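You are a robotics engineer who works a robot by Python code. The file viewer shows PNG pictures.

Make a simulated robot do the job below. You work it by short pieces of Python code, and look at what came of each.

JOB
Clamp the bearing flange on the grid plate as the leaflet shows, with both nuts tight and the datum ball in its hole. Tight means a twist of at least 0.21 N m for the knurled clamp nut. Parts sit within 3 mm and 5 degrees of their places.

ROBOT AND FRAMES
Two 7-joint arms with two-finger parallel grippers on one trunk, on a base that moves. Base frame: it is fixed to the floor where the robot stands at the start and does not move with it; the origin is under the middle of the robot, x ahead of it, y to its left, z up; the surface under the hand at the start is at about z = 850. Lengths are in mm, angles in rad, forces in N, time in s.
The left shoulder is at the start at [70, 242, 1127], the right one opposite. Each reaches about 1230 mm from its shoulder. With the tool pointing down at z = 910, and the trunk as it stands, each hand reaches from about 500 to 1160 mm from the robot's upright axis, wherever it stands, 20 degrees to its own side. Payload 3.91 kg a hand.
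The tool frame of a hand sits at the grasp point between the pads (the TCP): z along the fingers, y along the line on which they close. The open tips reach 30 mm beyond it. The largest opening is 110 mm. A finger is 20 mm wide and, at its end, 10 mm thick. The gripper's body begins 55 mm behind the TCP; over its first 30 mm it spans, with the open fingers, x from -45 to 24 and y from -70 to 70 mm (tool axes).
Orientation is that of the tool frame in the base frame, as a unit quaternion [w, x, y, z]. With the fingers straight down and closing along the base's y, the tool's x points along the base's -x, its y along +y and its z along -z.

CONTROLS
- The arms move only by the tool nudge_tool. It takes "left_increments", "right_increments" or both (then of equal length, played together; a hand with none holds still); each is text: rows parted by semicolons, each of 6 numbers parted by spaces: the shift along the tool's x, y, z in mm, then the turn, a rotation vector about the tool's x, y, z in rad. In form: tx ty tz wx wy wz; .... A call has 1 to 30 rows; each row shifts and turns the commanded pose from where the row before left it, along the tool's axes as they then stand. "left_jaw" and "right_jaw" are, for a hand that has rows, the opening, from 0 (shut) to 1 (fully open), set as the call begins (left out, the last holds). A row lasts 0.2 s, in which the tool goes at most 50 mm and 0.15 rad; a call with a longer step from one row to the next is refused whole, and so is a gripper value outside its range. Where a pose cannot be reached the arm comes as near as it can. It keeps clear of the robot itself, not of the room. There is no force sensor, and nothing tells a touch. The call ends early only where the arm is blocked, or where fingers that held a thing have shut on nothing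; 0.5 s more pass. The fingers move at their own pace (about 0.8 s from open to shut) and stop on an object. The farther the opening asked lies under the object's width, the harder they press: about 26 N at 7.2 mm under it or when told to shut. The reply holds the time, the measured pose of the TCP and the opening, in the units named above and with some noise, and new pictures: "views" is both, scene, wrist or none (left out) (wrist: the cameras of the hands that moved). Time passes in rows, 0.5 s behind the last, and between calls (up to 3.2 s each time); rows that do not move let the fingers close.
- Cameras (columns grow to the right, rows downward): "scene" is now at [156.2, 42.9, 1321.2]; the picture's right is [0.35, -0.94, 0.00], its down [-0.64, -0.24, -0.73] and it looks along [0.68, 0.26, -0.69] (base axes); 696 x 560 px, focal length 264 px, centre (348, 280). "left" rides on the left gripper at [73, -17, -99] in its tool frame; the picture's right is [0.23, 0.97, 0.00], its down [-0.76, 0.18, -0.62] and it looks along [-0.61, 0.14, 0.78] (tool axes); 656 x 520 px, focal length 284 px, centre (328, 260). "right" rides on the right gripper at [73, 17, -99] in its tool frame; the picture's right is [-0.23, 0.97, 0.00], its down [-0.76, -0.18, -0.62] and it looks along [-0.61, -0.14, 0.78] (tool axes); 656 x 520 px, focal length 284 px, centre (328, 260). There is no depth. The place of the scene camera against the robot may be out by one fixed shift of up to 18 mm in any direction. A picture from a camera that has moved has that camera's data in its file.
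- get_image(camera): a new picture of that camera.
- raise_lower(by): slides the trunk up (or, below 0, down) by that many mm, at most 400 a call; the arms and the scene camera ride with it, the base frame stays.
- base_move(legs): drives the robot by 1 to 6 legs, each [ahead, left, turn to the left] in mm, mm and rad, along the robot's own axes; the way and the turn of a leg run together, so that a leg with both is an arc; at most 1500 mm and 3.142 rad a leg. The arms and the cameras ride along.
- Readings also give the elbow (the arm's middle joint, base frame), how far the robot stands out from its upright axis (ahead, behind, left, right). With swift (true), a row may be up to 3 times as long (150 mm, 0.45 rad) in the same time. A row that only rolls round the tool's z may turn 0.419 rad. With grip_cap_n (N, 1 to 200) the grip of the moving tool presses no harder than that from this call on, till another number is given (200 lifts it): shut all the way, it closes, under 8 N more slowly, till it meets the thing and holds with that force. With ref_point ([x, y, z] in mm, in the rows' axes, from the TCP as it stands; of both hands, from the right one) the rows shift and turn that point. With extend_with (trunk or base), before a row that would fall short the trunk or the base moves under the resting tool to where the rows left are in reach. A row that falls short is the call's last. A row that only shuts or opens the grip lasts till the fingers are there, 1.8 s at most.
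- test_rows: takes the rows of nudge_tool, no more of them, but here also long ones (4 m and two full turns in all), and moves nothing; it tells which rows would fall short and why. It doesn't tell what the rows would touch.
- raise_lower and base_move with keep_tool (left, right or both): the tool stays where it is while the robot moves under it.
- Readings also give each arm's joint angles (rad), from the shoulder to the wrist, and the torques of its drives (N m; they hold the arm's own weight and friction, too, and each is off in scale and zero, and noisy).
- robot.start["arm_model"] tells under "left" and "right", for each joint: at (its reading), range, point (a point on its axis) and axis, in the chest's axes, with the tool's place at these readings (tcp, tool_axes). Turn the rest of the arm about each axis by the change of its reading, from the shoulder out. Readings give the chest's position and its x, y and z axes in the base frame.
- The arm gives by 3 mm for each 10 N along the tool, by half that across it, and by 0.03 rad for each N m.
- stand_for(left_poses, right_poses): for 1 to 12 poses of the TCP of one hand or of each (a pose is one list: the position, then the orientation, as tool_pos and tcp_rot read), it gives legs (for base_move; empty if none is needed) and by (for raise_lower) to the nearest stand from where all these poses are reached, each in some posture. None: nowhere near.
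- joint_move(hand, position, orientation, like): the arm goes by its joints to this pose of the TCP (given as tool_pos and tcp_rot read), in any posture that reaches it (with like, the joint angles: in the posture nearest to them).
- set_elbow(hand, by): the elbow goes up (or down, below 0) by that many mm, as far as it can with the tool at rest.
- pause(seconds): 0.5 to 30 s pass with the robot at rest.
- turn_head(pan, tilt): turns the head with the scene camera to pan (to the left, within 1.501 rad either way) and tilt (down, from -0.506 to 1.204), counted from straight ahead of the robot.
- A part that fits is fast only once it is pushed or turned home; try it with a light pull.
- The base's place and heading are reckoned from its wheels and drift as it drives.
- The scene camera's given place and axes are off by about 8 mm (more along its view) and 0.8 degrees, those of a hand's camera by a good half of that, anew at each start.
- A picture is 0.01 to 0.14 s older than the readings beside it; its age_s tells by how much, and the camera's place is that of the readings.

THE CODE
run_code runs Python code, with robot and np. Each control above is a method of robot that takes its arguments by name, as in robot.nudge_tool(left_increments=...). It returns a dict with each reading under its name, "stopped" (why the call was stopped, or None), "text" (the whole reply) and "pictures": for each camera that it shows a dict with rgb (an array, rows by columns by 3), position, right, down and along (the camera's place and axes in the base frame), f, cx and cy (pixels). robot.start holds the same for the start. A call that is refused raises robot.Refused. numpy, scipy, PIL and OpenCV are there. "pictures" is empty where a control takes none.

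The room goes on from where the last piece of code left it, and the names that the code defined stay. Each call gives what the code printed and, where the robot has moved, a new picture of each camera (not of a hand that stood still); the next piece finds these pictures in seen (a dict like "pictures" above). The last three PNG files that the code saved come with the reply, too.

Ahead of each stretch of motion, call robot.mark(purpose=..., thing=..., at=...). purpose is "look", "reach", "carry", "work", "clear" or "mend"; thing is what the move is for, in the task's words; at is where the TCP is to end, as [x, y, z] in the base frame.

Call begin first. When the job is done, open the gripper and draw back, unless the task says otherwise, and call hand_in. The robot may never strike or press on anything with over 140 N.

Request:
begin()

```text
The code runs in /workdir/runs/start0.
t: 0.0
left_tool_pos: [465.0, 697.5, 1133.5]
left_tcp_rot: [0.001, 0.001, 1.0, -0.001]
left_opening: 109.9
left_joint angles: [-1.154, 1.4, 1.628, 1.997, 1.703, -2.019, 0.281]
left_joint torques: [13.0, 12.66, 22.84, -1.65, -0.04, -0.08, -0.31]
left_elbow: [18.0, 782.7, 1106.9]
right_tool_pos: [535.0, 91.6, 1144.1]
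right_tcp_rot: [-0.001, 0.001, 1.0, -0.001]
right_opening: 109.9
right_joint angles: [1.634, 0.323, -1.192, 2.058, -1.33, 1.888, -1.358]
right_joint torques: [46.45, -2.21, 16.22, -4.99, -0.15, -0.04, 0.24]
right_elbow: [591.1, -383.0, 1170.7]
trunk travel left (down, up): [-572.0, 368.0]
robot x, y, heading: [1.9, -0.3, -0.001]
stands out: [678.0, 270.0, 859.0, 459.0]
chest position: [8.0, 5.2, 1126.1]
chest axes: [[1.0, 0.0, -0.0068], [0.0, 1.0, -0.0046], [0.0068, 0.0046, 1.0]]
head pan, tilt: [0.361, 0.747]
at 0 s; pictures: scene, right, left
```

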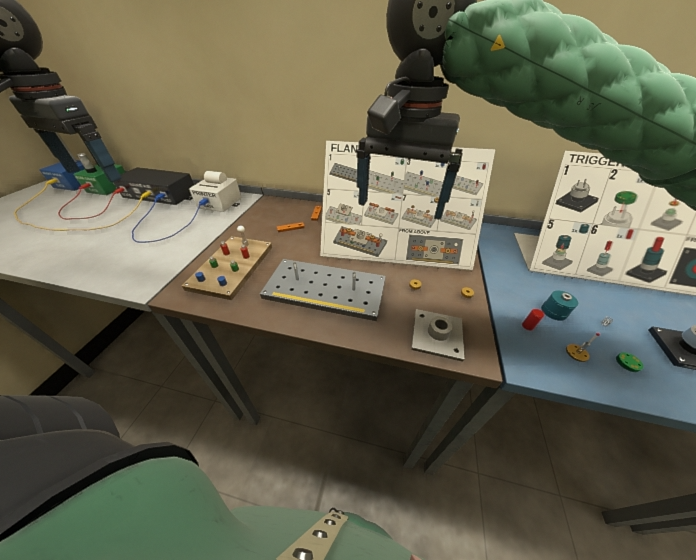

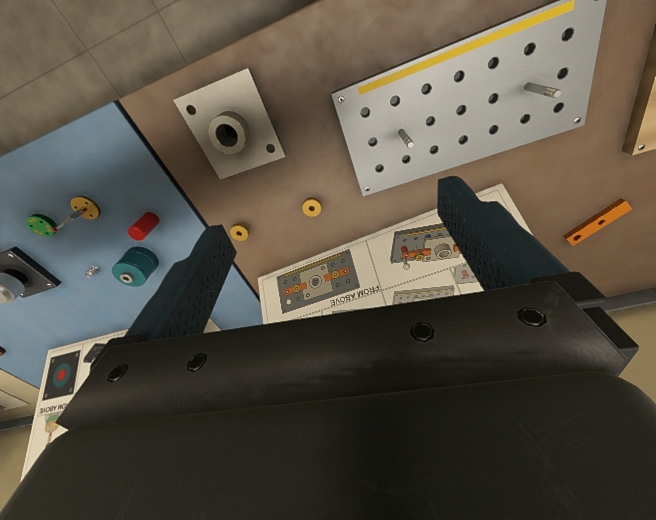

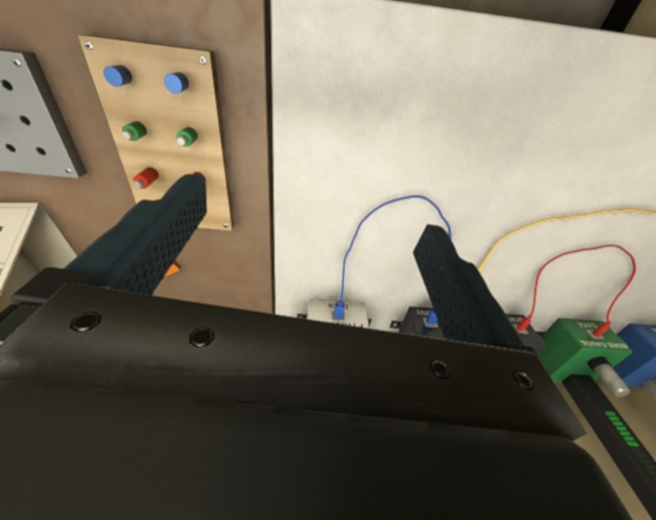

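```python
from PIL import Image
import numpy as np, cv2
print(robot.start.keys())
P=robot.start['pictures']
for k,v in P.items():
    print(k,{a:(b if a!='rgb' else b.shape) for a,b in v.items()})
def crop(img,x0,y0,x1,y1,s,name):
    im=Image.fromarray(img[y0:y1,x0:x1]).resize((int((x1-x0)*s),int((y1-y0)*s)),Image.LANCZOS); im.save(name)
crop(P['scene']['rgb'],310,130,510,280,6,'a.png')
crop(P['scene']['rgb'],170,190,500,380,4,'b.png')
print(robot.start['arm_model'])
print(robot.start['text'])
```

```text
dict_keys(['stopped', 'text', 't', 'left_tool_pos', 'left_tcp_rot', 'left_opening', 'left_joint angles', 'left_joint torques', 'left_elbow', 'right_tool_pos', 'right_tcp_rot', 'right_opening', 'right_joint angles', 'right_joint torques', 'right_elbow', 'trunk travel left (down, up)', 'robot x, y, heading', 'stands out', 'chest position', 'chest axes', 'head pan, tilt', 'pictures', 'arm_model'])
scene {'position': array([ 156.2,   42.9, 1321.2]), 'right': array([ 0.3533, -0.9355,  0.0019]), 'down': array([-0.6411, -0.2437, -0.7277]), 'along': array([ 0.6812,  0.2559, -0.6859]), 'f': 263.8, 'cx': 348.0, 'cy': 280.0, 'age_s': 0.02, 'rgb': (560, 696, 3)}
right {'position': array([ 462.1,  109.8, 1242.9]), 'right': array([ 2.277e-01,  9.737e-01, -8.000e-04]), 'down': array([ 0.7607, -0.1773,  0.6244]), 'along': array([ 0.6079, -0.1428, -0.7811]), 'f': 284.5, 'cx': 328.0, 'cy': 260.0, 'age_s': 0.025, 'rgb': (520, 656, 3)}
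left {'position': array([ 393.5,  680.5, 1232.1]), 'right': array([-0.2268,  0.9739, -0.0026]), 'down': array([0.7609, 0.1789, 0.6238]), 'along': array([ 0.6079,  0.1395, -0.7817]), 'f': 284.5, 'cx': 328.0, 'cy': 260.0, 'age_s': 0.042, 'rgb': (520, 656, 3)}
{'left': {'at': [-1.15314, 1.39958, 1.62839, 1.99613, 1.70274, -2.01952, 0.28117], 'range': [[-1.15192, 2.96706], [-0.40143, 2.56563], [-2.56563, 2.56563], [0.03491, 2.51327], [-2.86234, 2.86234], [-2.00713, 2.00713], [-3.00197, 3.00197]], 'point': [[62.3, 150.6, 1.9], [62.3, 237.3, 2.3], [37.1, 397.2, -8.4], [10.7, 776.6, -16.2], [156.1, 771.9, 59.6], [447.7, 685.8, 210.6], [448.5, 686.2, 155.6]], 'axis': [[0.0, -1.0, -0.0046], [0.4118, 0.0042, -0.9112], [0.1553, -0.9857, 0.0656], [0.4629, 0.0139, -0.8863], [-0.859, 0.2537, -0.4446], [-0.2777, -0.9606, -0.0117], [-0.0149, -0.0078, 0.9999]], 'slides': [False, False, False, False, False, False, False], 'tcp': [450.5, 687.3, 20.6], 'tool_axes': [[-0.9999, 0.0003, -0.0149], [0.0002, 1.0, 0.0078], [0.0149, 0.0078, -0.9999]]}, 'right': {'at': [1.63293, 0.32358, -1.19293, 2.05809, -1.32959, 1.88827, -1.35717], 'range': [[-1.15192, 2.96706], [-0.40143, 2.56563], [-2.56563, 2.56563], [0.03491, 2.51327], [-2.86234, 2.86234], [-2.00713, 2.00713], [-3.00197, 3.00197]], 'point': [[62.3, -161.1, 0.4], [62.3, -247.7, 0.0], [215.8, -299.4, 10.4], [583.9, -387.2, 49.1], [586.9, -234.4, 108.6], [517.3, 80.0, 216.2], [518.0, 80.4, 161.2]], 'axis': [[0.0, -1.0, -0.0046], [0.0689, 0.0046, -0.9976], [0.9459, -0.3182, 0.0638], [-0.181, -0.3541, 0.9175], [-0.2048, 0.9261, 0.317], [-0.9773, -0.2113, -0.0141], [0.0127, 0.0079, -0.9999]], 'slides': [False, False, False, False, False, False, False], 'tcp': [519.7, 81.5, 26.3], 'tool_axes': [[-0.9999, 0.0007, -0.0127], [0.0006, 1.0, 0.0079], [0.0127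, 0.0079, -0.9999]]}}
t: 0.0
left_tool_pos: [465.0, 697.5, 1133.5]
left_tcp_rot: [0.001, 0.001, 1.0, -0.001]
left_opening: 109.9
left_joint angles: [-1.154, 1.4, 1.628, 1.997, 1.703, -2.019, 0.281]
left_joint torques: [13.0, 12.66, 22.84, -1.65, -0.04, -0.08, -0.31]
left_elbow: [18.0, 782.7, 1106.9]
right_tool_pos: [535.0, 91.6, 1144.1]
right_tcp_rot: [-0.001, 0.001, 1.0, -0.001]
right_opening: 109.9
right_joint angles: [1.634, 0.323, -1.192, 2.058, -1.33, 1.888, -1.358]
right_joint torques: [46.45, -2.21, 16.22, -4.99, -0.15, -0.04, 0.24]
right_elbow: [591.1, -383.0, 1170.7]
trunk travel left (down, up): [-572.0, 368.0]
robot x, y, heading: [1.9, -0.3, -0.001]
stands out: [678.0, 270.0, 859.0, 459.0]
chest position: [8.0, 5.2, 1126.1]
chest axes: [[1.0, 0.0, -0.0068], [0.0, 1.0, -0.0046], [0.0068, 0.0046, 1.0]]
head pan, tilt: [0.361, 0.747]
at 0 s; pictures: a.png, b.png
```

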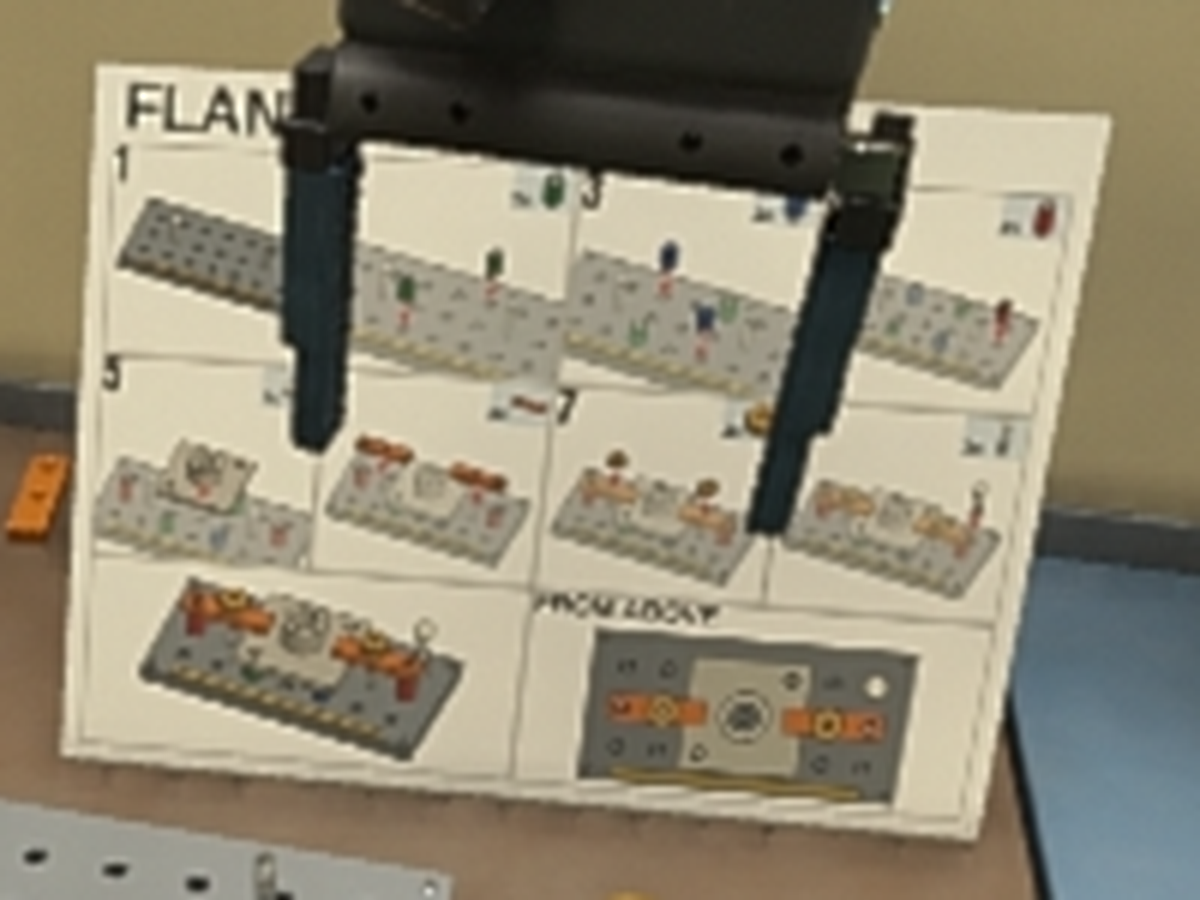

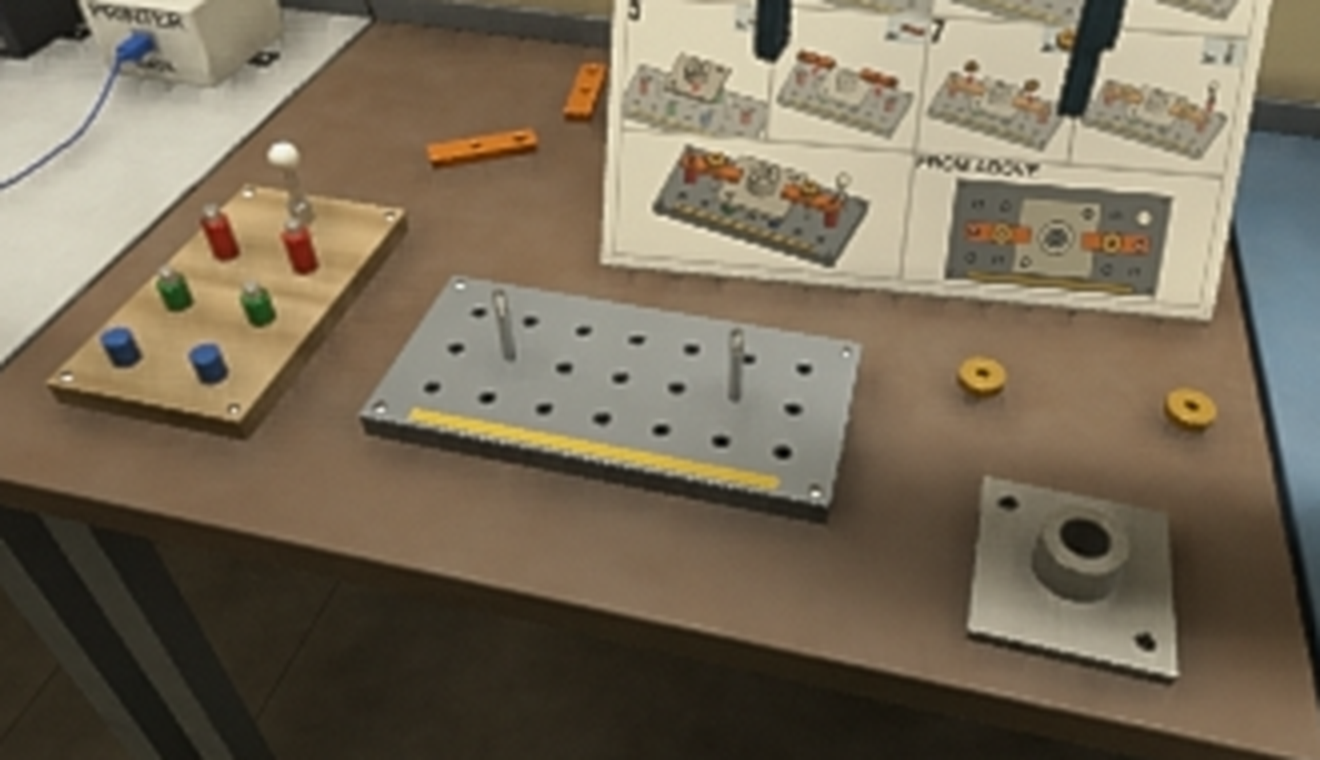

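```python
def ray(c,u,v):
    d=np.array(c['along'])+np.array(c['right'])*(u-c['cx'])/c['f']+np.array(c['down'])*(v-c['cy'])/c['f']
    return np.array(c['position'],float),d/np.linalg.norm(d)
def bp(c,u,v,z):
    o,d=ray(c,u,v); return o+d*(z-o[2])/d[2]
def proj(c,p):
    q=np.array(p,float)-c['position']; z=q@c['along']
    return np.stack([c['cx']+c['f']*(q@c['right'])/z, c['cy']+c['f']*(q@c['down'])/z],-1)
def tri(obs):
    A=np.zeros((3,3));b=np.zeros(3)
    for c,u,v in obs:
        o,d=ray(c,u,v);M=np.eye(3)-np.outer(d,d);A+=M;b+=M@o
    p=np.linalg.solve(A,b)
    return p,[np.round(proj(c,p)-[u,v],1) for c,u,v in obs]
np.set_printoptions(precision=2,suppress=True,linewidth=160)
def avg(cam,n=8):
    ims=[]
    for i in range(n):
        r=robot.get_image(camera=cam); c=r['pictures'][cam]; ims.append(c['rgb'].astype(float))
    c=dict(c); c['rgb']=np.clip(np.mean(ims,0),0,255).astype(np.uint8); return c
S0=avg('scene'); R0=avg('right'); L0=avg('left')
print(S0['position'],R0['position'],L0['position'])
S,R,L=S0,R0,L0
print('nut1',tri([(S,415.5,283.5),(R,312,207)]))
print('nut2',tri([(S,467.5,292),(R,239,232)]))
print('screwFR',tri([(S,373.7,313),(R,342,99)]))
print('screwBR',tri([(S,381.5,278),(R,367,189)]))
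print('screwBL',tri([(S,285,261.5),(R,577,120),(L,68,171)]))
print('screwFL',tri([(S,265,292),(L,17,62)]))
print('blue',tri([(S,222,279),(L,116,74)]),tri([(S,200,274.5),(L,176,82)]))
for n,(u,v) in dict(leafL=(320.5,256),leafR=(473,270),strap1=(290,227),strap2=(316,212),flange=(439,335),tabFL=(150,307),tabFR=(503,383),tabBL=(263,196)).items(): print(n,bp(S,u,v,850))
crop(R['rgb'],260,180,540,330,5,'a.png')
crop(R['rgb'],320,0,656,260,4,'b.png')
crop(L['rgb'],0,20,260,290,4,'c.png')
```

```text
[ 156.2   42.9 1321.2] [ 462.1  109.8 1242.9] [ 393.5  680.5 1232.1]
nut1 (array([643.37,  47.45, 880.07]), [array([ 1.8, -0.4]), array([ 2.5, -1.9])])
nut2 (array([657.61, -70.41, 881.39]), [array([ 1.7, -0.7]), array([ 1.9, -2. ])])
screwFR (array([522.08, 115.78, 875.43]), [array([2. , 0.1]), array([ 3.4, -2. ])])
screwBR (array([636.04, 128.64, 876.56]), [array([ 2.2, -0. ]), array([ 3.6, -1.9])])
screwBL (array([606.54, 385.07, 874.63]), [array([2.1, 0.8]), array([ 5.9, -2.9]), array([0.7, 1. ])])
screwFL (array([488.72, 374.51, 878.59]), [array([-0. ,  0.1]), array([0. , 0.1])])
blue (array([474.39, 480.41, 895.7 ]), [array([-0.5,  0.6]), array([-0.5,  1.7])]) (array([467.55, 538.78, 897.17]), [array([-0.6,  0.5]), array([-0.6,  1.6])])
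leafL [690.34 328.4  850.  ]
leafR [781.86 -84.78 850.  ]
strap1 [795.08 488.3  850.  ]
strap2 [915.71 451.39 850.  ]
flange [533.07 -23.32 850.  ]
tabFL [372.94 620.06 850.  ]
tabFR [ 466.7  -146.24  850.  ]
tabBL [955.53 700.73 850.  ]
at 0 s; pictures: a.png, b.png, c.png
```

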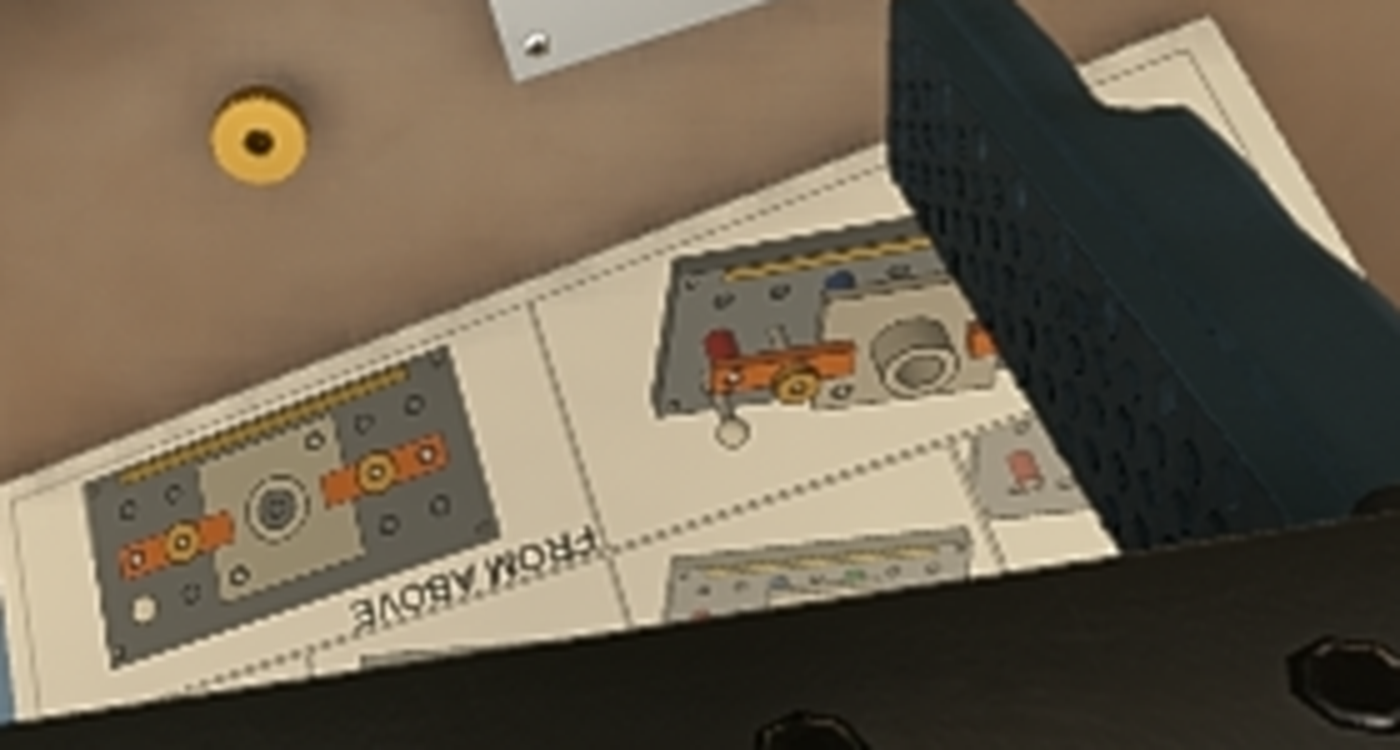

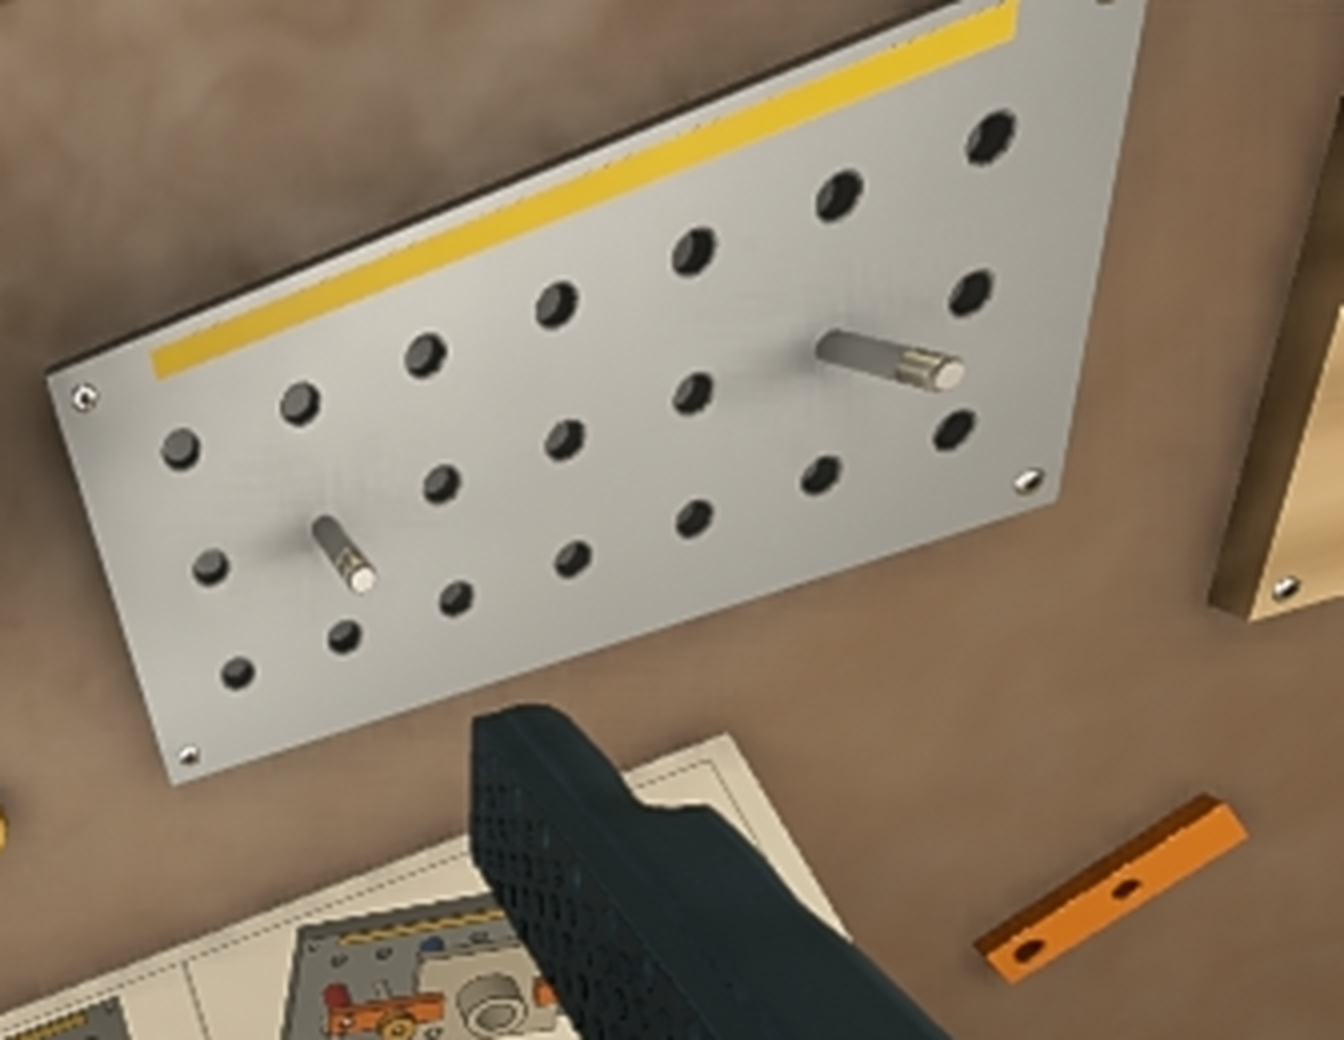

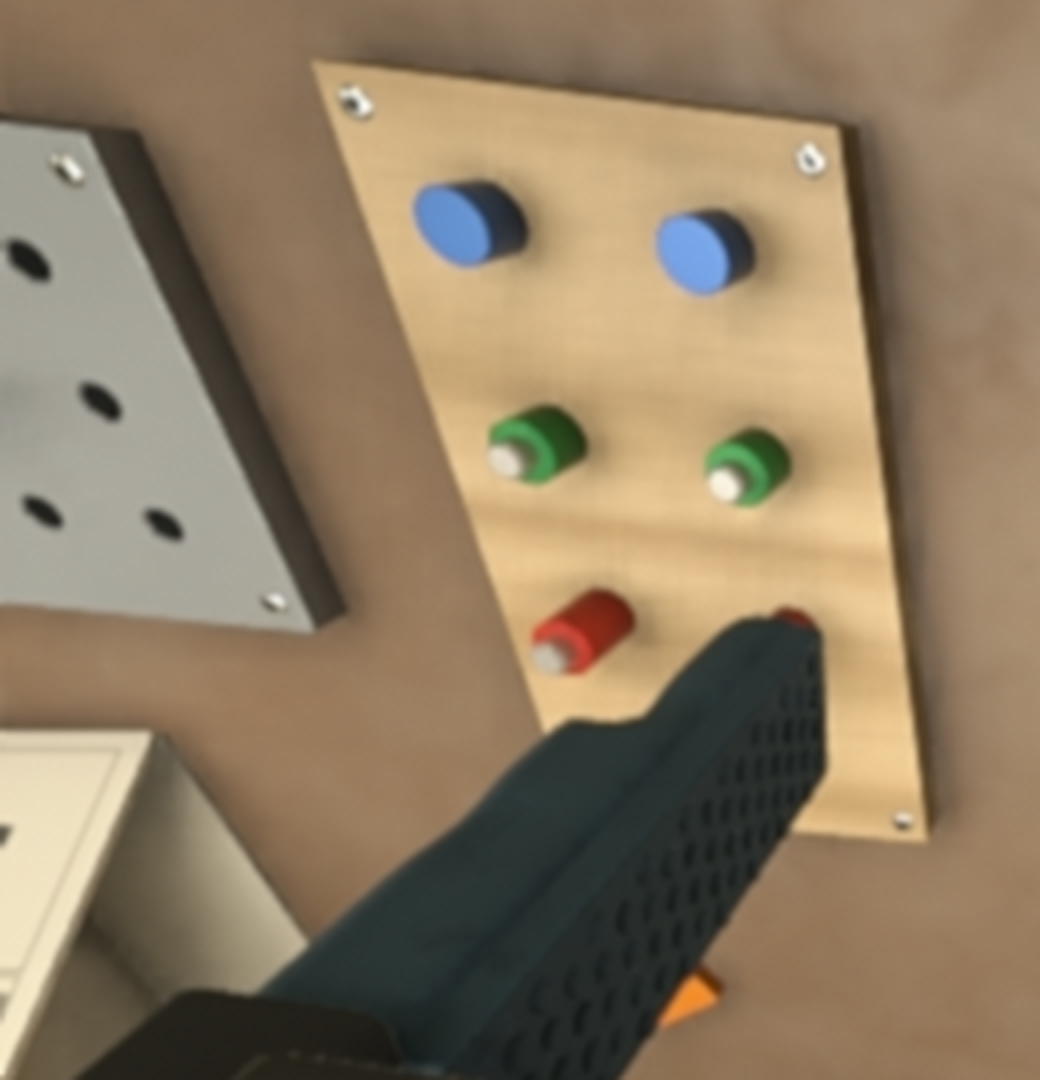

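```python
r=robot.get_image(camera='left'); print(r.keys()); print(r['text'])
for i in range(4):
    r=robot.get_image(camera='left'); c=r['pictures']['left']; print(c['position'],c['along']*100,c['age_s'], r.get('t'))
crop(S['rgb'],310,130,510,280,7,'a.png')
crop(S['rgb'],175,195,335,310,8,'b.png')
crop(R['rgb'],160,55,340,255,6,'c.png')
print([m for m in dir(robot) if not m.startswith('_')])
```

```text
dict_keys(['stopped', 'text', 'taken', 'pictures'])
taken
[ 393.5  680.5 1232.1] [ 60.79  13.95 -78.17] 0.042 None
[ 393.5  680.5 1232.1] [ 60.79  13.95 -78.17] 0.042 None
[ 393.5  680.5 1232.1] [ 60.79  13.95 -78.17] 0.042 None
[ 393.5  680.5 1232.1] [ 60.79  13.95 -78.17] 0.042 None
['Refused', 'start']
at 0 s; pictures: a.png, b.png, c.png
```

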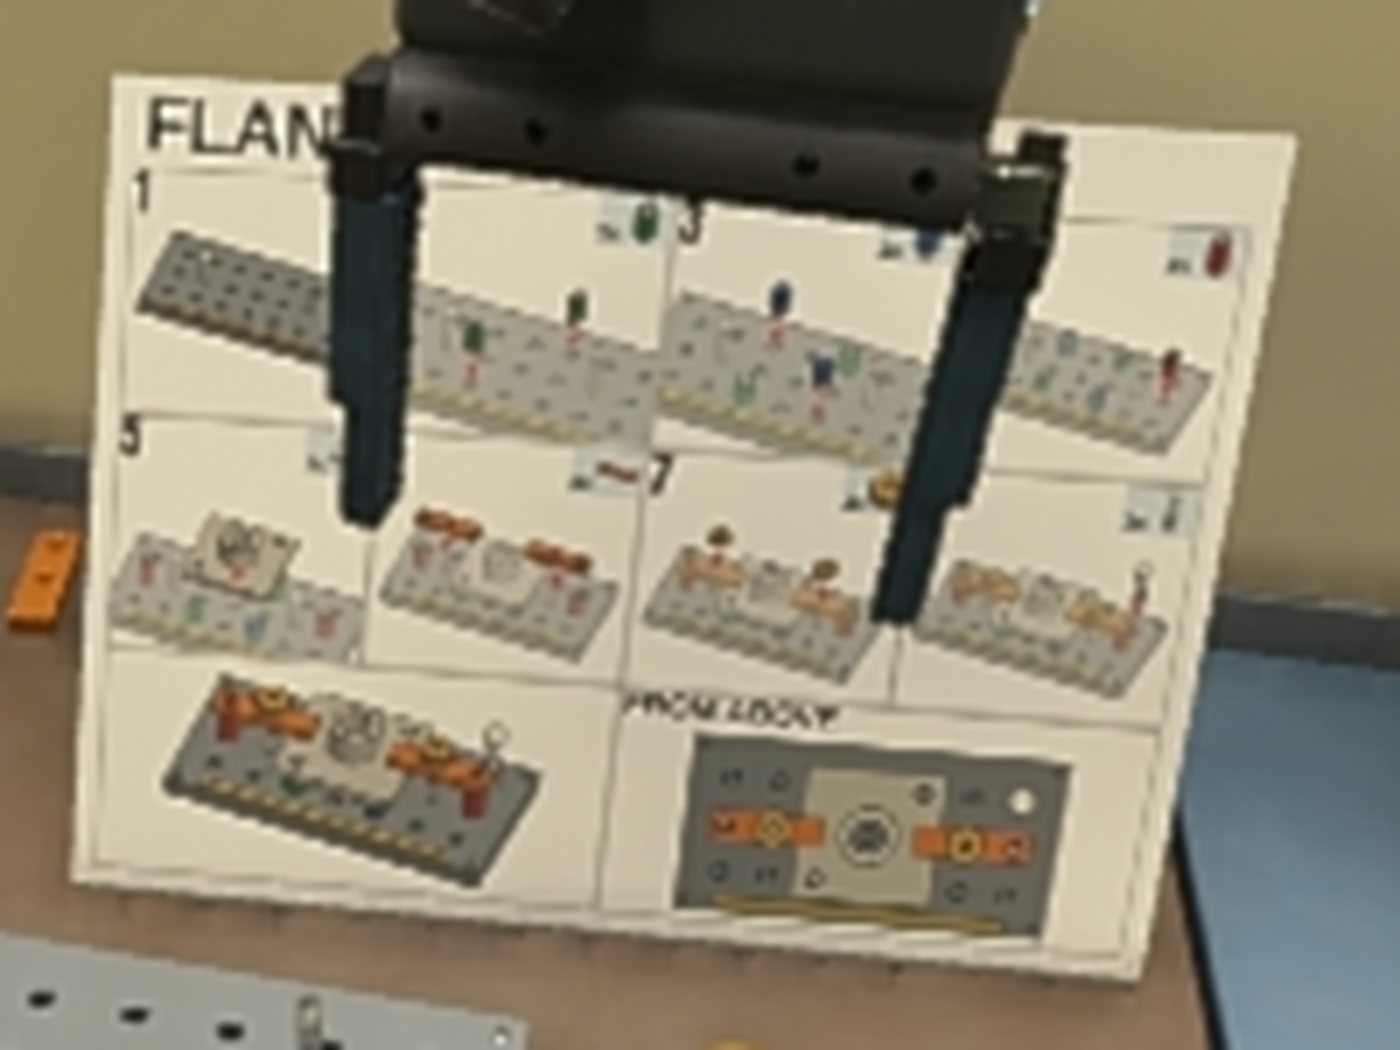

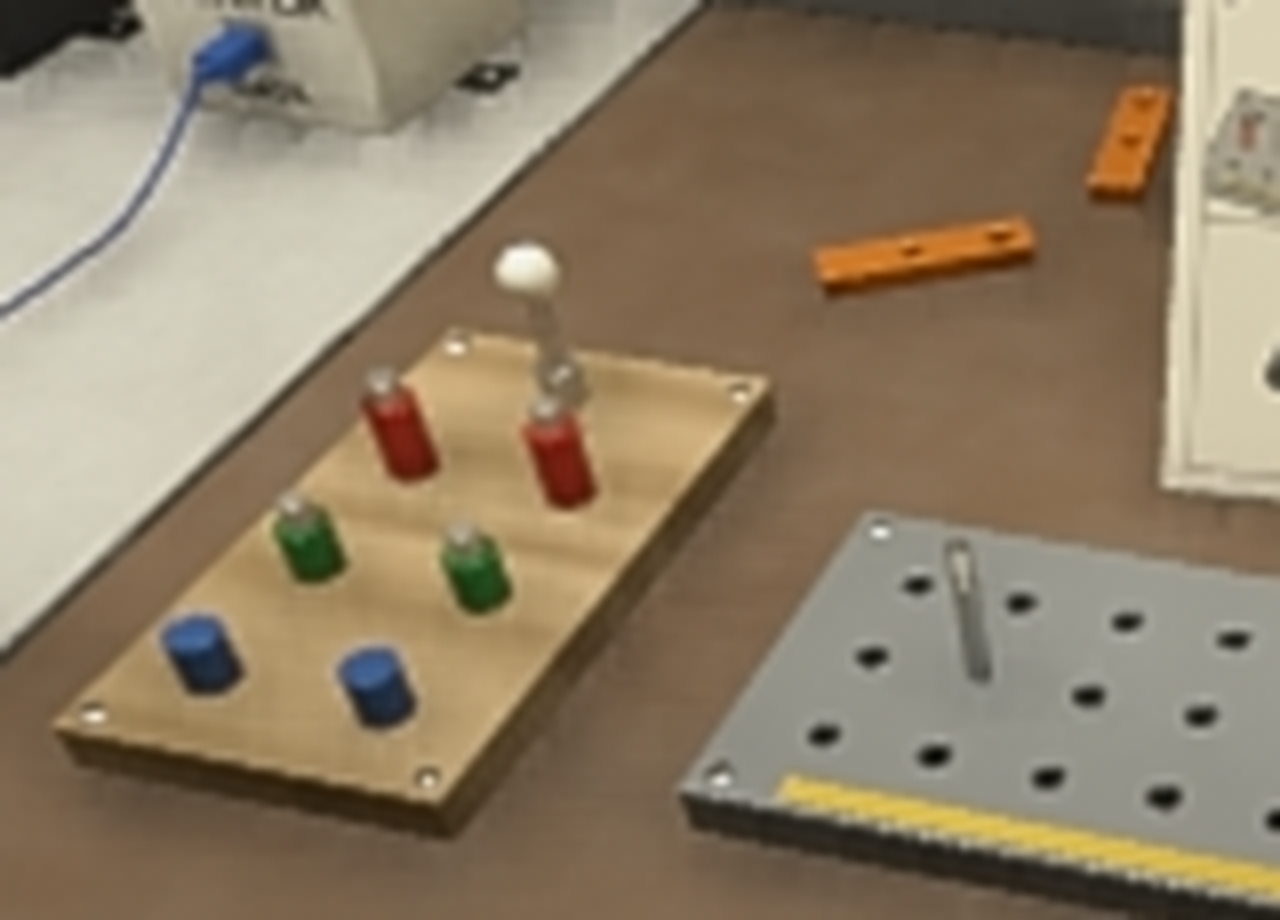

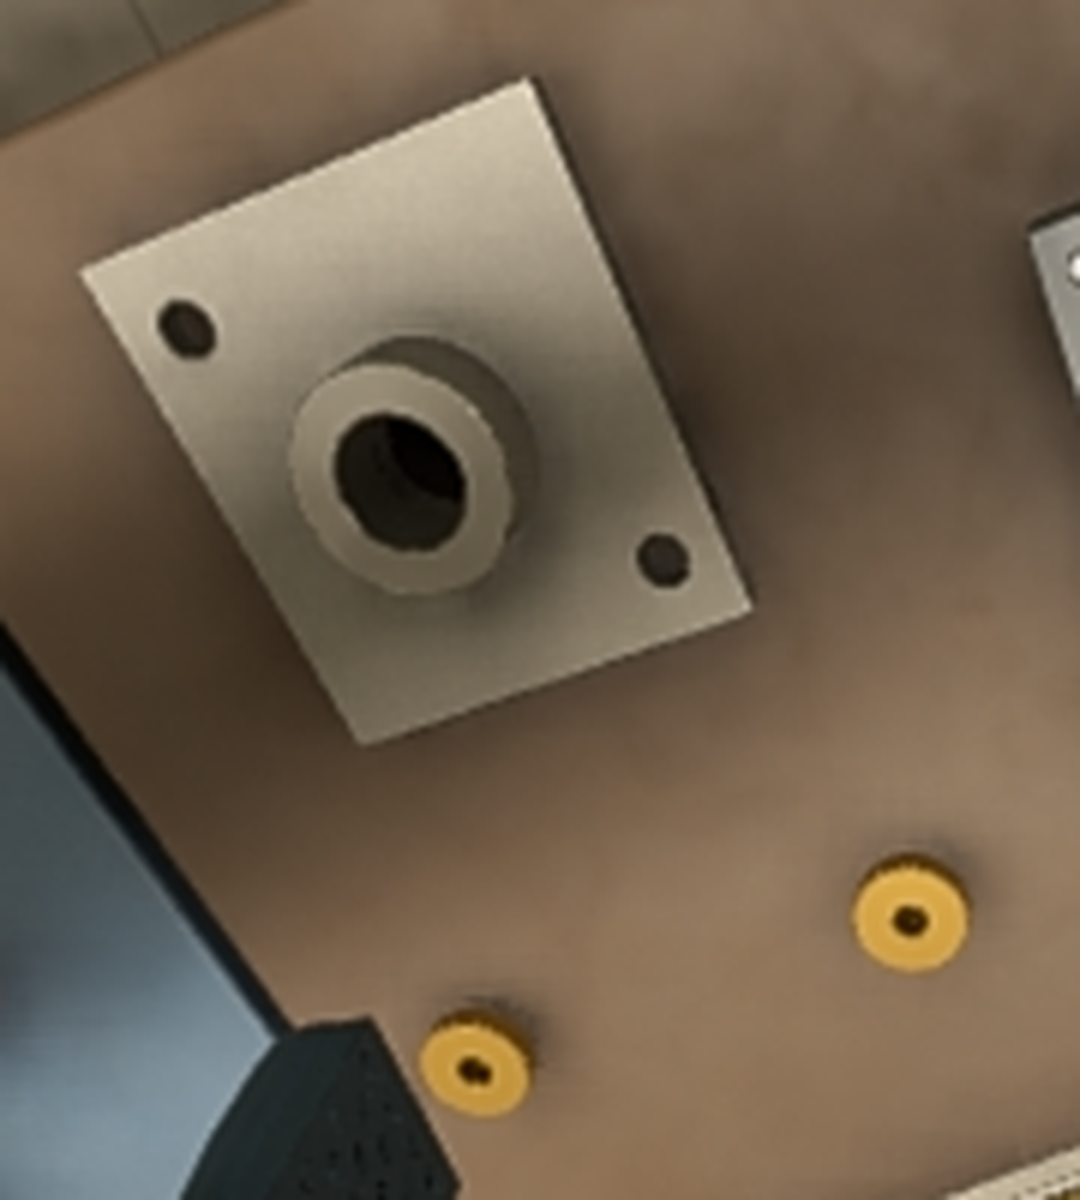

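```python
from scipy.spatial.transform import Rotation as Rot
from scipy.optimize import least_squares
from scipy import ndimage as ndi
a=robot.get_image(camera='left')['pictures']['left']['rgb'].astype(int); b=robot.get_image(camera='left')['pictures']['left']['rgb'].astype(int); print('diff',np.abs(a-b).mean())
def q2R(q): return Rot.from_quat([q[1],q[2],q[3],q[0]]).as_matrix()
def R2q(R): q=Rot.from_matrix(R).as_quat(); return [q[3],q[0],q[1],q[2]]
def camR(c):
    M=np.stack([c['right'],c['down'],c['along']],1); U,_,Vt=np.linalg.svd(M); return U@Vt
def Rz(a): return Rot.from_rotvec([0,0,a]).as_matrix()
RD=np.diag([-1.,1,-1])
def down(yaw): return Rz(yaw)@RD
st=robot.start
for h,c in (('left',L),('right',R)):
    Rt=q2R(st[h+'_tcp_rot']); print(h, st[h+'_tcp_rot'], Rt.T@(c['position']-st[h+'_tool_pos']), np.round(Rt.T@camR(c),4).tolist())
def rows_to(p0,R0,wps):
    out=[];p=np.array(p0,float);Rc=R0
    for p1,R1 in wps:
        out.append(np.r_[Rc.T@(np.array(p1)-p),Rot.from_matrix(Rc.T@R1).as_rotvec()]);p=np.array(p1,float);Rc=R1
    return out
def fmt(rows): return '; '.join(' '.join('%.5f'%x for x in r) for r in rows)
pl,Rl=st['left_tool_pos'],q2R(st['left_tcp_rot']); pr,Rr=st['right_tool_pos'],q2R(st['right_tcp_rot'])
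y=0.11
print(robot.test_rows(left_increments=fmt(rows_to(pl,Rl,[([530,490,1010],down(y)),([530,490,910],down(y)),([530,490,990],down(y)),([530,280,990],down(y)),([530,280,910],down(y)),([470,480,990],down(y)),([470,480,910],down(y)),([610,220,990],down(y)),([580,140,990],down(y)),([580,140,910],down(y))])))['text'])
print(robot.test_rows(right_increments=fmt(rows_to(pr,Rr,[([520,-20,1050],down(0)),([520,-20,900],down(0)),([520,-20,1000],down(0)),([565,250,1000],down(1.57)),([565,250,920],down(1.57))])))['text'])
print(robot.test_rows(right_increments=fmt(rows_to(pr,Rr,[([520,-20,1050],down(0)),([520,-20,900],down(0)),([520,-20,1000],down(0)),([565,250,1000],down(-1.57)),([565,250,920],down(-1.57))])))['text'])
```

```text
diff 0.9416285569105691
left [0.001, 0.001, 1.0, -0.001] [ 71.27 -17.34 -98.71] [[0.2288, -0.7618, -0.6061], [0.9735, 0.1792, 0.1423], [0.0002, -0.6226, 0.7826]]
right [-0.001, 0.001, 1.0, -0.001] [ 73.13  17.86 -98.69] [[-0.2257, -0.7598, -0.6097], [0.9742, -0.1771, -0.14], [-0.0016, -0.6256, 0.7802]]
left hand would fall short: row 9, 10 (row 9: the arm would meet the other arm; short by 37.0 mm and 0.0 rad; the last pose is in reach with the trunk moved by 50.0 mm; with extend_with the robot looks for a place from which the rows are in reach)
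every row is in reach
every row is in reach
at 0 s; pictures: scene
```

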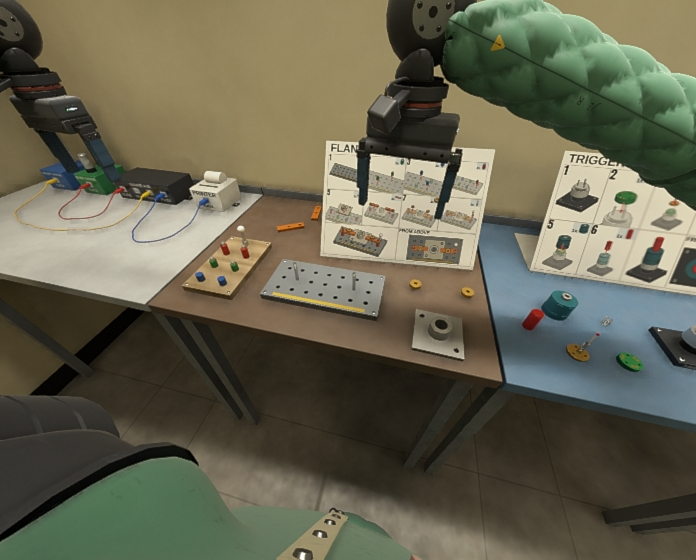

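```python
def sample(img,uv,order=3):
    uv=np.asarray(uv); sh=uv.shape[:-1]; f=uv.reshape(-1,2)
    if img.ndim==2: return ndi.map_coordinates(img.astype(float),[f[:,1]-PO,f[:,0]-PO],order=order,mode='nearest').reshape(sh)
    return np.stack([sample(img[...,k],uv,order) for k in range(3)],-1)
PO=0.5  # pixel index i has its centre at coordinate i+0.5
def bpN(c,uv,z):
    uv=np.asarray(uv,float)
    d=c['along']+np.multiply.outer((uv[...,0]-c['cx'])/c['f'],c['right'])+np.multiply.outer((uv[...,1]-c['cy'])/c['f'],c['down'])
    return c['position']+d*((z-c['position'][2])/d[...,2])[...,None]
def fit_circle(c,p,r,img=None,sign=1,win=2.5,it=3,N=40,mask=None,fixr=False):
    # edge of a horizontal circle; sign=+1: brighter outside
    if img is None: img=c['rgb'].astype(float).mean(2)
    p=np.array(p,float); th=np.linspace(0,2*np.pi,N,endpoint=False)
    if mask is not None: th=th[mask(th)]
    e=np.stack([np.cos(th),np.sin(th),0*th],1); t=np.stack([-np.sin(th),np.cos(th),0*th],1)
    for k in range(it):
        uv=proj(c,p+r*e); tg=proj(c,p+r*e+0.01*t)-uv; n=np.stack([tg[:,1],-tg[:,0]],1); n/=np.linalg.norm(n,axis=1)[:,None]
        n*=np.sign(((proj(c,p+(r+.01)*e)-uv)*n).sum(1))[:,None]
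        w=win if k==0 else min(win,1.5)
        s=np.arange(-w,w+.01,0.1); pr_=sample(img,uv[:,None]+s[None,:,None]*n[:,None])
        g=np.gradient(pr_,axis=1); g=np.linalg.norm(g,axis=2) if g.ndim==3 else (g*sign if sign else np.abs(g))
        j=g.argmax(1); ok=(j>0)&(j<len(s)-1)
        if ok.sum()<8: return None
        E=bpN(c,uv+s[j][:,None]*n,p[2])[ok]
        sc=np.linalg.norm(p-c['position'])/c['f']
        f=least_squares(lambda x:np.linalg.norm(E[:,:2]-x[:2],axis=1)-(r if fixr else x[2]),[p[0],p[1],r],loss='soft_l1',f_scale=0.25*sc)
        p[:2]=f.x[:2]; r=f.x[2]
    return dict(p=p,r=r,uv=proj(c,p),rms=np.sqrt(np.mean(f.fun**2))/sc,n=ok.mean(),g=np.percentile(g.max(1)*10,10))
# coarse homographies: grid (col 0..6 left to right, row 0 front..2 back)
def Hfit(d): 
    return cv2.findHomography(np.array(list(d.keys()),float),np.array(list(d.values()),float))[0]
HR=Hfit({(6,0):(320+181/4,449/4),(6,2):(320+237/4,673/4),(0,0):(320+990/4,138/4),(0,2):(320+954/4,429/4)})
HS=Hfit({(0,0):(170+433/4,190+387/4),(0,2):(170+479/4,190+312/4),(6,0):(170+783/4,190+452/4),(6,2):(170+805/4,190+369/4)})
HL=Hfit({(0,0):(28/4,20+260/4),(0,1):(100/4,20+401/4),(-0.5,2.6):(273/4,20+601/4),(1,2):(43/4,20+511/4),(0,2):(163/4,20+524/4)})
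HOLES=[(i,j) for i in range(7) for j in range(3) if (i,j) not in((1,1),(5,1))]
det={}
for nm,c,H in (('R',R,HR),('S',S,HS),('L',L,HL)):
    det[nm]={}
    for h in HOLES:
        q=H@[h[0],h[1],1]; q=q[:2]/q[2]
        if not(5<q[0]<650 and 5<q[1]<515): continue
        f=fit_circle(c,bp(c,*q,876),5,win=2)
        if f: det[nm][h]=f['uv']; print(nm,h,f['p'],round(f['r'],2),round(f['rms'],2))
    if len(det[nm])>6:
        H2=Hfit(det[nm]); k=np.array([list(h)+[1] for h in det[nm]])@H2.T; print('homog rms',np.std(k[:,:2]/k[:,2:]-np.array(list(det[nm].values()))))
```

```text
R (0, 0) [518.79 344.67 876.  ] 5.3 0.21
R (0, 1) [553.55 348.94 876.  ] 5.15 0.14
R (0, 2) [588.65 353.25 876.  ] 5.12 0.16
R (1, 0) [522.52 309.94 876.  ] 5.37 0.17
R (1, 2) [592.69 318.23 876.  ] 5.28 0.11
R (2, 0) [526.73 274.86 876.  ] 5.35 0.14
R (2, 1) [561.76 278.94 876.  ] 5.24 0.15
R (2, 2) [596.88 283.34 876.  ] 5.25 0.1
R (3, 0) [530.81 240.05 876.  ] 5.43 0.08
R (3, 1) [565.76 244.18 876.  ] 5.38 0.12
R (3, 2) [600.73 248.43 876.  ] 5.29 0.14
R (4, 0) [534.87 205.   876.  ] 5.44 0.17
R (4, 1) [569.73 209.17 876.  ] 5.32 0.13
R (4, 2) [604.78 213.37 876.  ] 5.28 0.11
R (5, 0) [539.   170.13 876.  ] 5.57 0.11
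R (5, 2) [608.97 178.4  876.  ] 5.31 0.1
R (6, 0) [542.9  135.31 876.  ] 5.56 0.12
R (6, 1) [577.81 139.37 876.  ] 5.45 0.13
R (6, 2) [613.08 143.55 876.  ] 5.34 0.12
homog rms 0.0815818650433495
S (0, 0) [516.18 356.88 876.  ] 4.18 0.12
S (0, 1) [551.56 361.32 876.  ] 4.33 0.1
S (0, 2) [586.71 365.22 876.  ] 4.18 0.07
S (1, 0) [520.3  321.69 876.  ] 4.37 0.07
S (1, 2) [590.52 330.05 876.  ] 4.26 0.09
S (2, 0) [524.34 286.03 876.  ] 4.22 0.11
S (2, 1) [559.58 290.59 876.  ] 4.41 0.15
S (2, 2) [594.18 294.4  876.  ] 4.25 0.16
S (3, 0) [529.19 250.92 876.  ] 4.47 0.12
S (3, 1) [563.69 254.91 876.  ] 4.4 0.15
S (3, 2) [598.6 259.5 876. ] 4.25 0.16
S (4, 0) [533.   215.36 876.  ] 4.29 0.09
S (4, 1) [567.83 220.04 876.  ] 4.4 0.15
S (4, 2) [602.75 224.14 876.  ] 4.32 0.11
S (5, 0) [536.87 180.47 876.  ] 4.45 0.12
S (5, 2) [606.78 187.44 876.  ] 3.62 0.07
S (6, 0) [541.43 145.02 876.  ] 4.78 0.1
S (6, 1) [575.82 149.68 876.  ] 4.45 0.17
S (6, 2) [610.73 153.66 876.  ] 4.16 0.09
homog rms 0.10590234138538261
L (0, 0) [514.93 353.09 876.  ] 4.53 0.11
L (0, 1) [549.74 357.4  876.  ] 4.57 0.13
L (0, 2) [584.44 361.83 876.  ] 4.35 0.1
L (1, 2) [588.66 327.03 876.  ] 4.35 0.15
at 0 s; pictures: none, as the robot has not moved
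```

```python
print('greenA',tri([(S,175+462/8,195+533/8),(L,507/4,20+460/4)]))
print('greenB',tri([(S,175+291/8,195+502/8),(L,726/4,20+485/4)]))
print('redA',tri([(S,175+545/8,195+405/8),(L,549/4,20+658/4)]))
print('stud1',tri([(S,170+499/4,190+293/4),(R,320+948/4,373/4)]))
print('stud2',tri([(S,170+737/4,190+333/4),(R,320+363/4,579/4)]))
print('flh',bp(R,160+187/6,55+328/6,865),bp(R,160+663/6,55+560/6,865))
CMD={'left':[np.array(st['left_tool_pos'],float),down(0)],'right':[np.array(st['right_tool_pos'],float),down(0)]}
LOG=[]; VIEWS={'S0':dict(S0,cam='scene'),'R0':dict(R0,cam='right'),'L0':dict(L0,cam='left')}
from scipy.spatial.transform import Slerp
def dense(h,wps,rad=30):
    pts=[CMD[h][0]]+[np.array(w[0],float) for w in wps]; Rs=[CMD[h][1]]
    for w in wps: Rs.append(Rs[-1] if w[1] is None else w[1])
    seg=[max(np.linalg.norm(pts[i+1]-pts[i]),1e-6) for i in range(len(wps))]
    cum=np.r_[0,np.cumsum(seg)]; sl=Slerp(cum,Rot.from_matrix(Rs))
    s=np.unique(np.concatenate([np.linspace(cum[i],cum[i+1],200) for i in range(len(seg))])); s=np.clip(s,0,cum[-1])
    Pp=np.stack([np.interp(s,cum,np.array(pts)[:,k]) for k in range(3)],1)
    for i in range(1,len(pts)-1):
        r=min(rad,seg[i-1]/2,seg[i]/2); m=np.abs(s-cum[i])<r; t=((s[m]-cum[i]+r)/(2*r))[:,None]
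        a=pts[i]+(pts[i-1]-pts[i])/seg[i-1]*r; b=pts[i]+(pts[i+1]-pts[i])/seg[i]*r
        Pp[m]=(1-t)**2*a+2*t*(1-t)*pts[i]+t**2*b
    return s,Pp,sl
def plan(h,wps,v=40,w=0.13,n=None,rad=30):
    s,Pp,sl=dense(h,wps,rad); Rq=sl(s)
    cost=np.r_[0,np.cumsum(np.maximum(np.linalg.norm(np.diff(Pp,axis=0),axis=1)/v,(Rq[:-1].inv()*Rq[1:]).magnitude()/w)+1e-12)]
    def prof(n):
        k=np.arange(n); return np.minimum(1,np.minimum(k+1,n-k)/3.0) if n>2 else np.ones(n)*0.6
    if n is None:
        n=1
        while prof(n).sum()<cost[-1]: n+=1
    f=np.cumsum(prof(n)); f=f/f[-1]*cost[-1]; ss=np.clip(np.interp(f,cost,s),0,s[-1])
    return [(np.array([np.interp(x,s,Pp[:,k]) for k in range(3)]),sl(x).as_matrix()) for x in ss]
def show(r,hs=('left','right')):
    print('t',r['t'],'stopped',r['stopped'],'chest',r['chest position'])
    for h in hs:
        Rm=q2R(r[h+'_tcp_rot'])
        print(h,'cmd',CMD[h][0],'meas-cmd',np.array(r[h+'_tool_pos'])-CMD[h][0],'rot(mrad)',1e3*Rot.from_matrix(Rm@CMD[h][1].T).as_rotvec(),'open',r[h+'_opening'])
        print('   q',r[h+'_joint angles'],'tq',r[h+'_joint torques'],'elbow',r[h+'_elbow'])
def play(paths,jaw={},test=False,**kw):
    global last
    a={h+'_increments':fmt(rows_to(*CMD[h],p)) for h,p in paths.items()}
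    if test: print(len(list(paths.values())[0]),'rows',robot.test_rows(**a)['text']); return
    for h,j in jaw.items(): a[h+'_jaw']=float(j)/110
    r=robot.nudge_tool(**a,**kw)
    for h,p in paths.items(): CMD[h]=[np.array(p[-1][0],float),p[-1][1]]
    LOG.append((r,{h:(CMD[h][0].copy(),CMD[h][1].copy()) for h in CMD})); last=r; show(r,list(paths))
    if r['stopped']: print(r['text'])
    return r
def move(wp,jaw={},v=40,w=0.13,test=False,rad=30,n=None,**kw):
    n=n or max(len(plan(h,p,v,w,rad=rad)) for h,p in wp.items())
    return play({h:plan(h,p,v,w,n,rad) for h,p in wp.items()},jaw,test,**kw)
YAW=0.116
move({'left':[([500,470,1010],down(YAW))],'right':[([500,-110,1050],down(0.9))]},test=True)
```

```text
greenA (array([527.79, 486.58, 907.05]), [array([-0.1,  0.1]), array([-0.1,  0.3])])
greenB (array([520.21, 544.71, 908.67]), [array([-0.1,  0.1]), array([-0. ,  0.1])])
redA (array([580.87, 492.85, 916.97]), [array([-0.3,  0.4]), array([-0.4,  0.9])])
stud1 (array([558.71, 323.2 , 923.03]), [array([1.8, 1.1]), array([ 6.3, -1.1])])
stud2 (array([572.72, 179.34, 927.91]), [array([2.2, 0.4]), array([ 4.6, -1.8])])
flh [494.91 -66.25 865.  ] [559.08  10.35 865.  ]
9 rows every row is in reach
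at 0 s; pictures: scene
```

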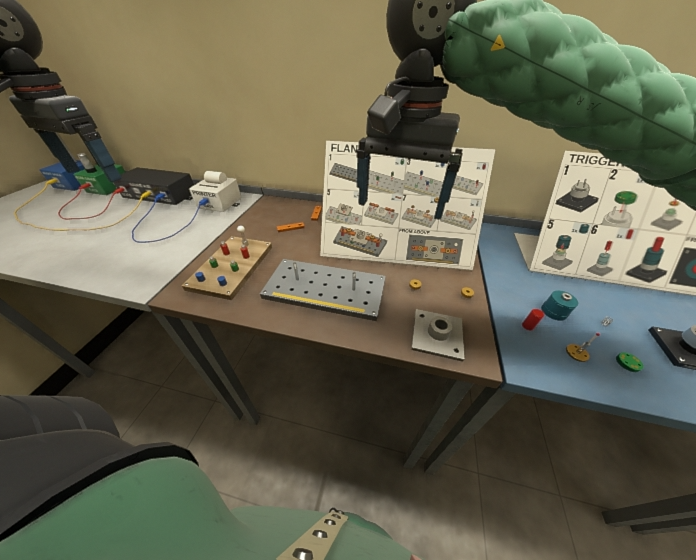

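```python
robot.mark(purpose='reach',thing='first green locating pin',at=[527,487,912])
move({'left':[([520,488,1010],down(YAW))],'right':[([500,-110,1050],down(0.9))]},jaw={'left':44,'right':72})
def snap(name,cam,n=6):
    c=avg(cam,n); c['cam']=cam
    if cam in CMD: c['cmd']=(CMD[cam][0].copy(),CMD[cam][1].copy()); c['meas']=(np.array(last[cam+'_tool_pos']),q2R(last[cam+'_tcp_rot'])); c['open']=last[cam+'_opening']
    VIEWS[name]=c; return c
L1=snap('L1','left');R1=snap('R1','right');S1=snap('S1','scene')
for c in (L1,R1): print(c['position'],c['cmd'][1].T@(c['position']-c['cmd'][0]),c['meas'][1].T@(c['position']-c['meas'][0]),np.round(c['cmd'][1].T@camR(c),4).tolist())
print(S1['position'],S1['along'])
crop(S1['rgb'],310,130,510,280,7,'a.png')
```

```text
t 3.2 stopped None chest [7.0, 2.9, 1125.6]
left cmd [ 520.  488. 1010.] meas-cmd [0.  0.4 2. ] rot(mrad) [3.99 0.23 0.1 ] open 43.4
   q [-0.86, 1.59, 1.035, 2.265, 1.686, -1.695, 0.833] tq [22.06, 17.93, 22.73, -2.19, 0.0, -0.07, -0.29] elbow [115.1, 782.2, 1136.3]
right cmd [ 500. -110. 1050.] meas-cmd [-1.6  0.6  1.5] rot(mrad) [-2.67  0.93  2.25] open 72.0
   q [1.59, 0.792, -1.295, 2.382, -1.354, 1.758, -2.431] tq [38.14, -1.91, 13.24, -4.88, 0.25, 0.19, 0.15] elbow [472.6, -604.4, 1147.1]
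[ 447.5  462.2 1111.2] [  75.    -17.24 -101.2 ] [ 75.02 -17.23 -99.29] [[0.2276, -0.7619, -0.6064], [0.9737, 0.1769, 0.1432], [-0.0018, -0.6231, 0.7821]]
[ 439.4 -155.8 1150.5] [  73.55   19.   -100.5 ] [ 73.25  17.45 -98.82] [[-0.226, -0.7632, -0.6053], [0.9741, -0.1767, -0.1409], [0.0006, -0.6215, 0.7834]]
[ 156.1   39.6 1321.2] [ 0.68  0.26 -0.69]
at 3 s; pictures: scene, right, left, a.png
```

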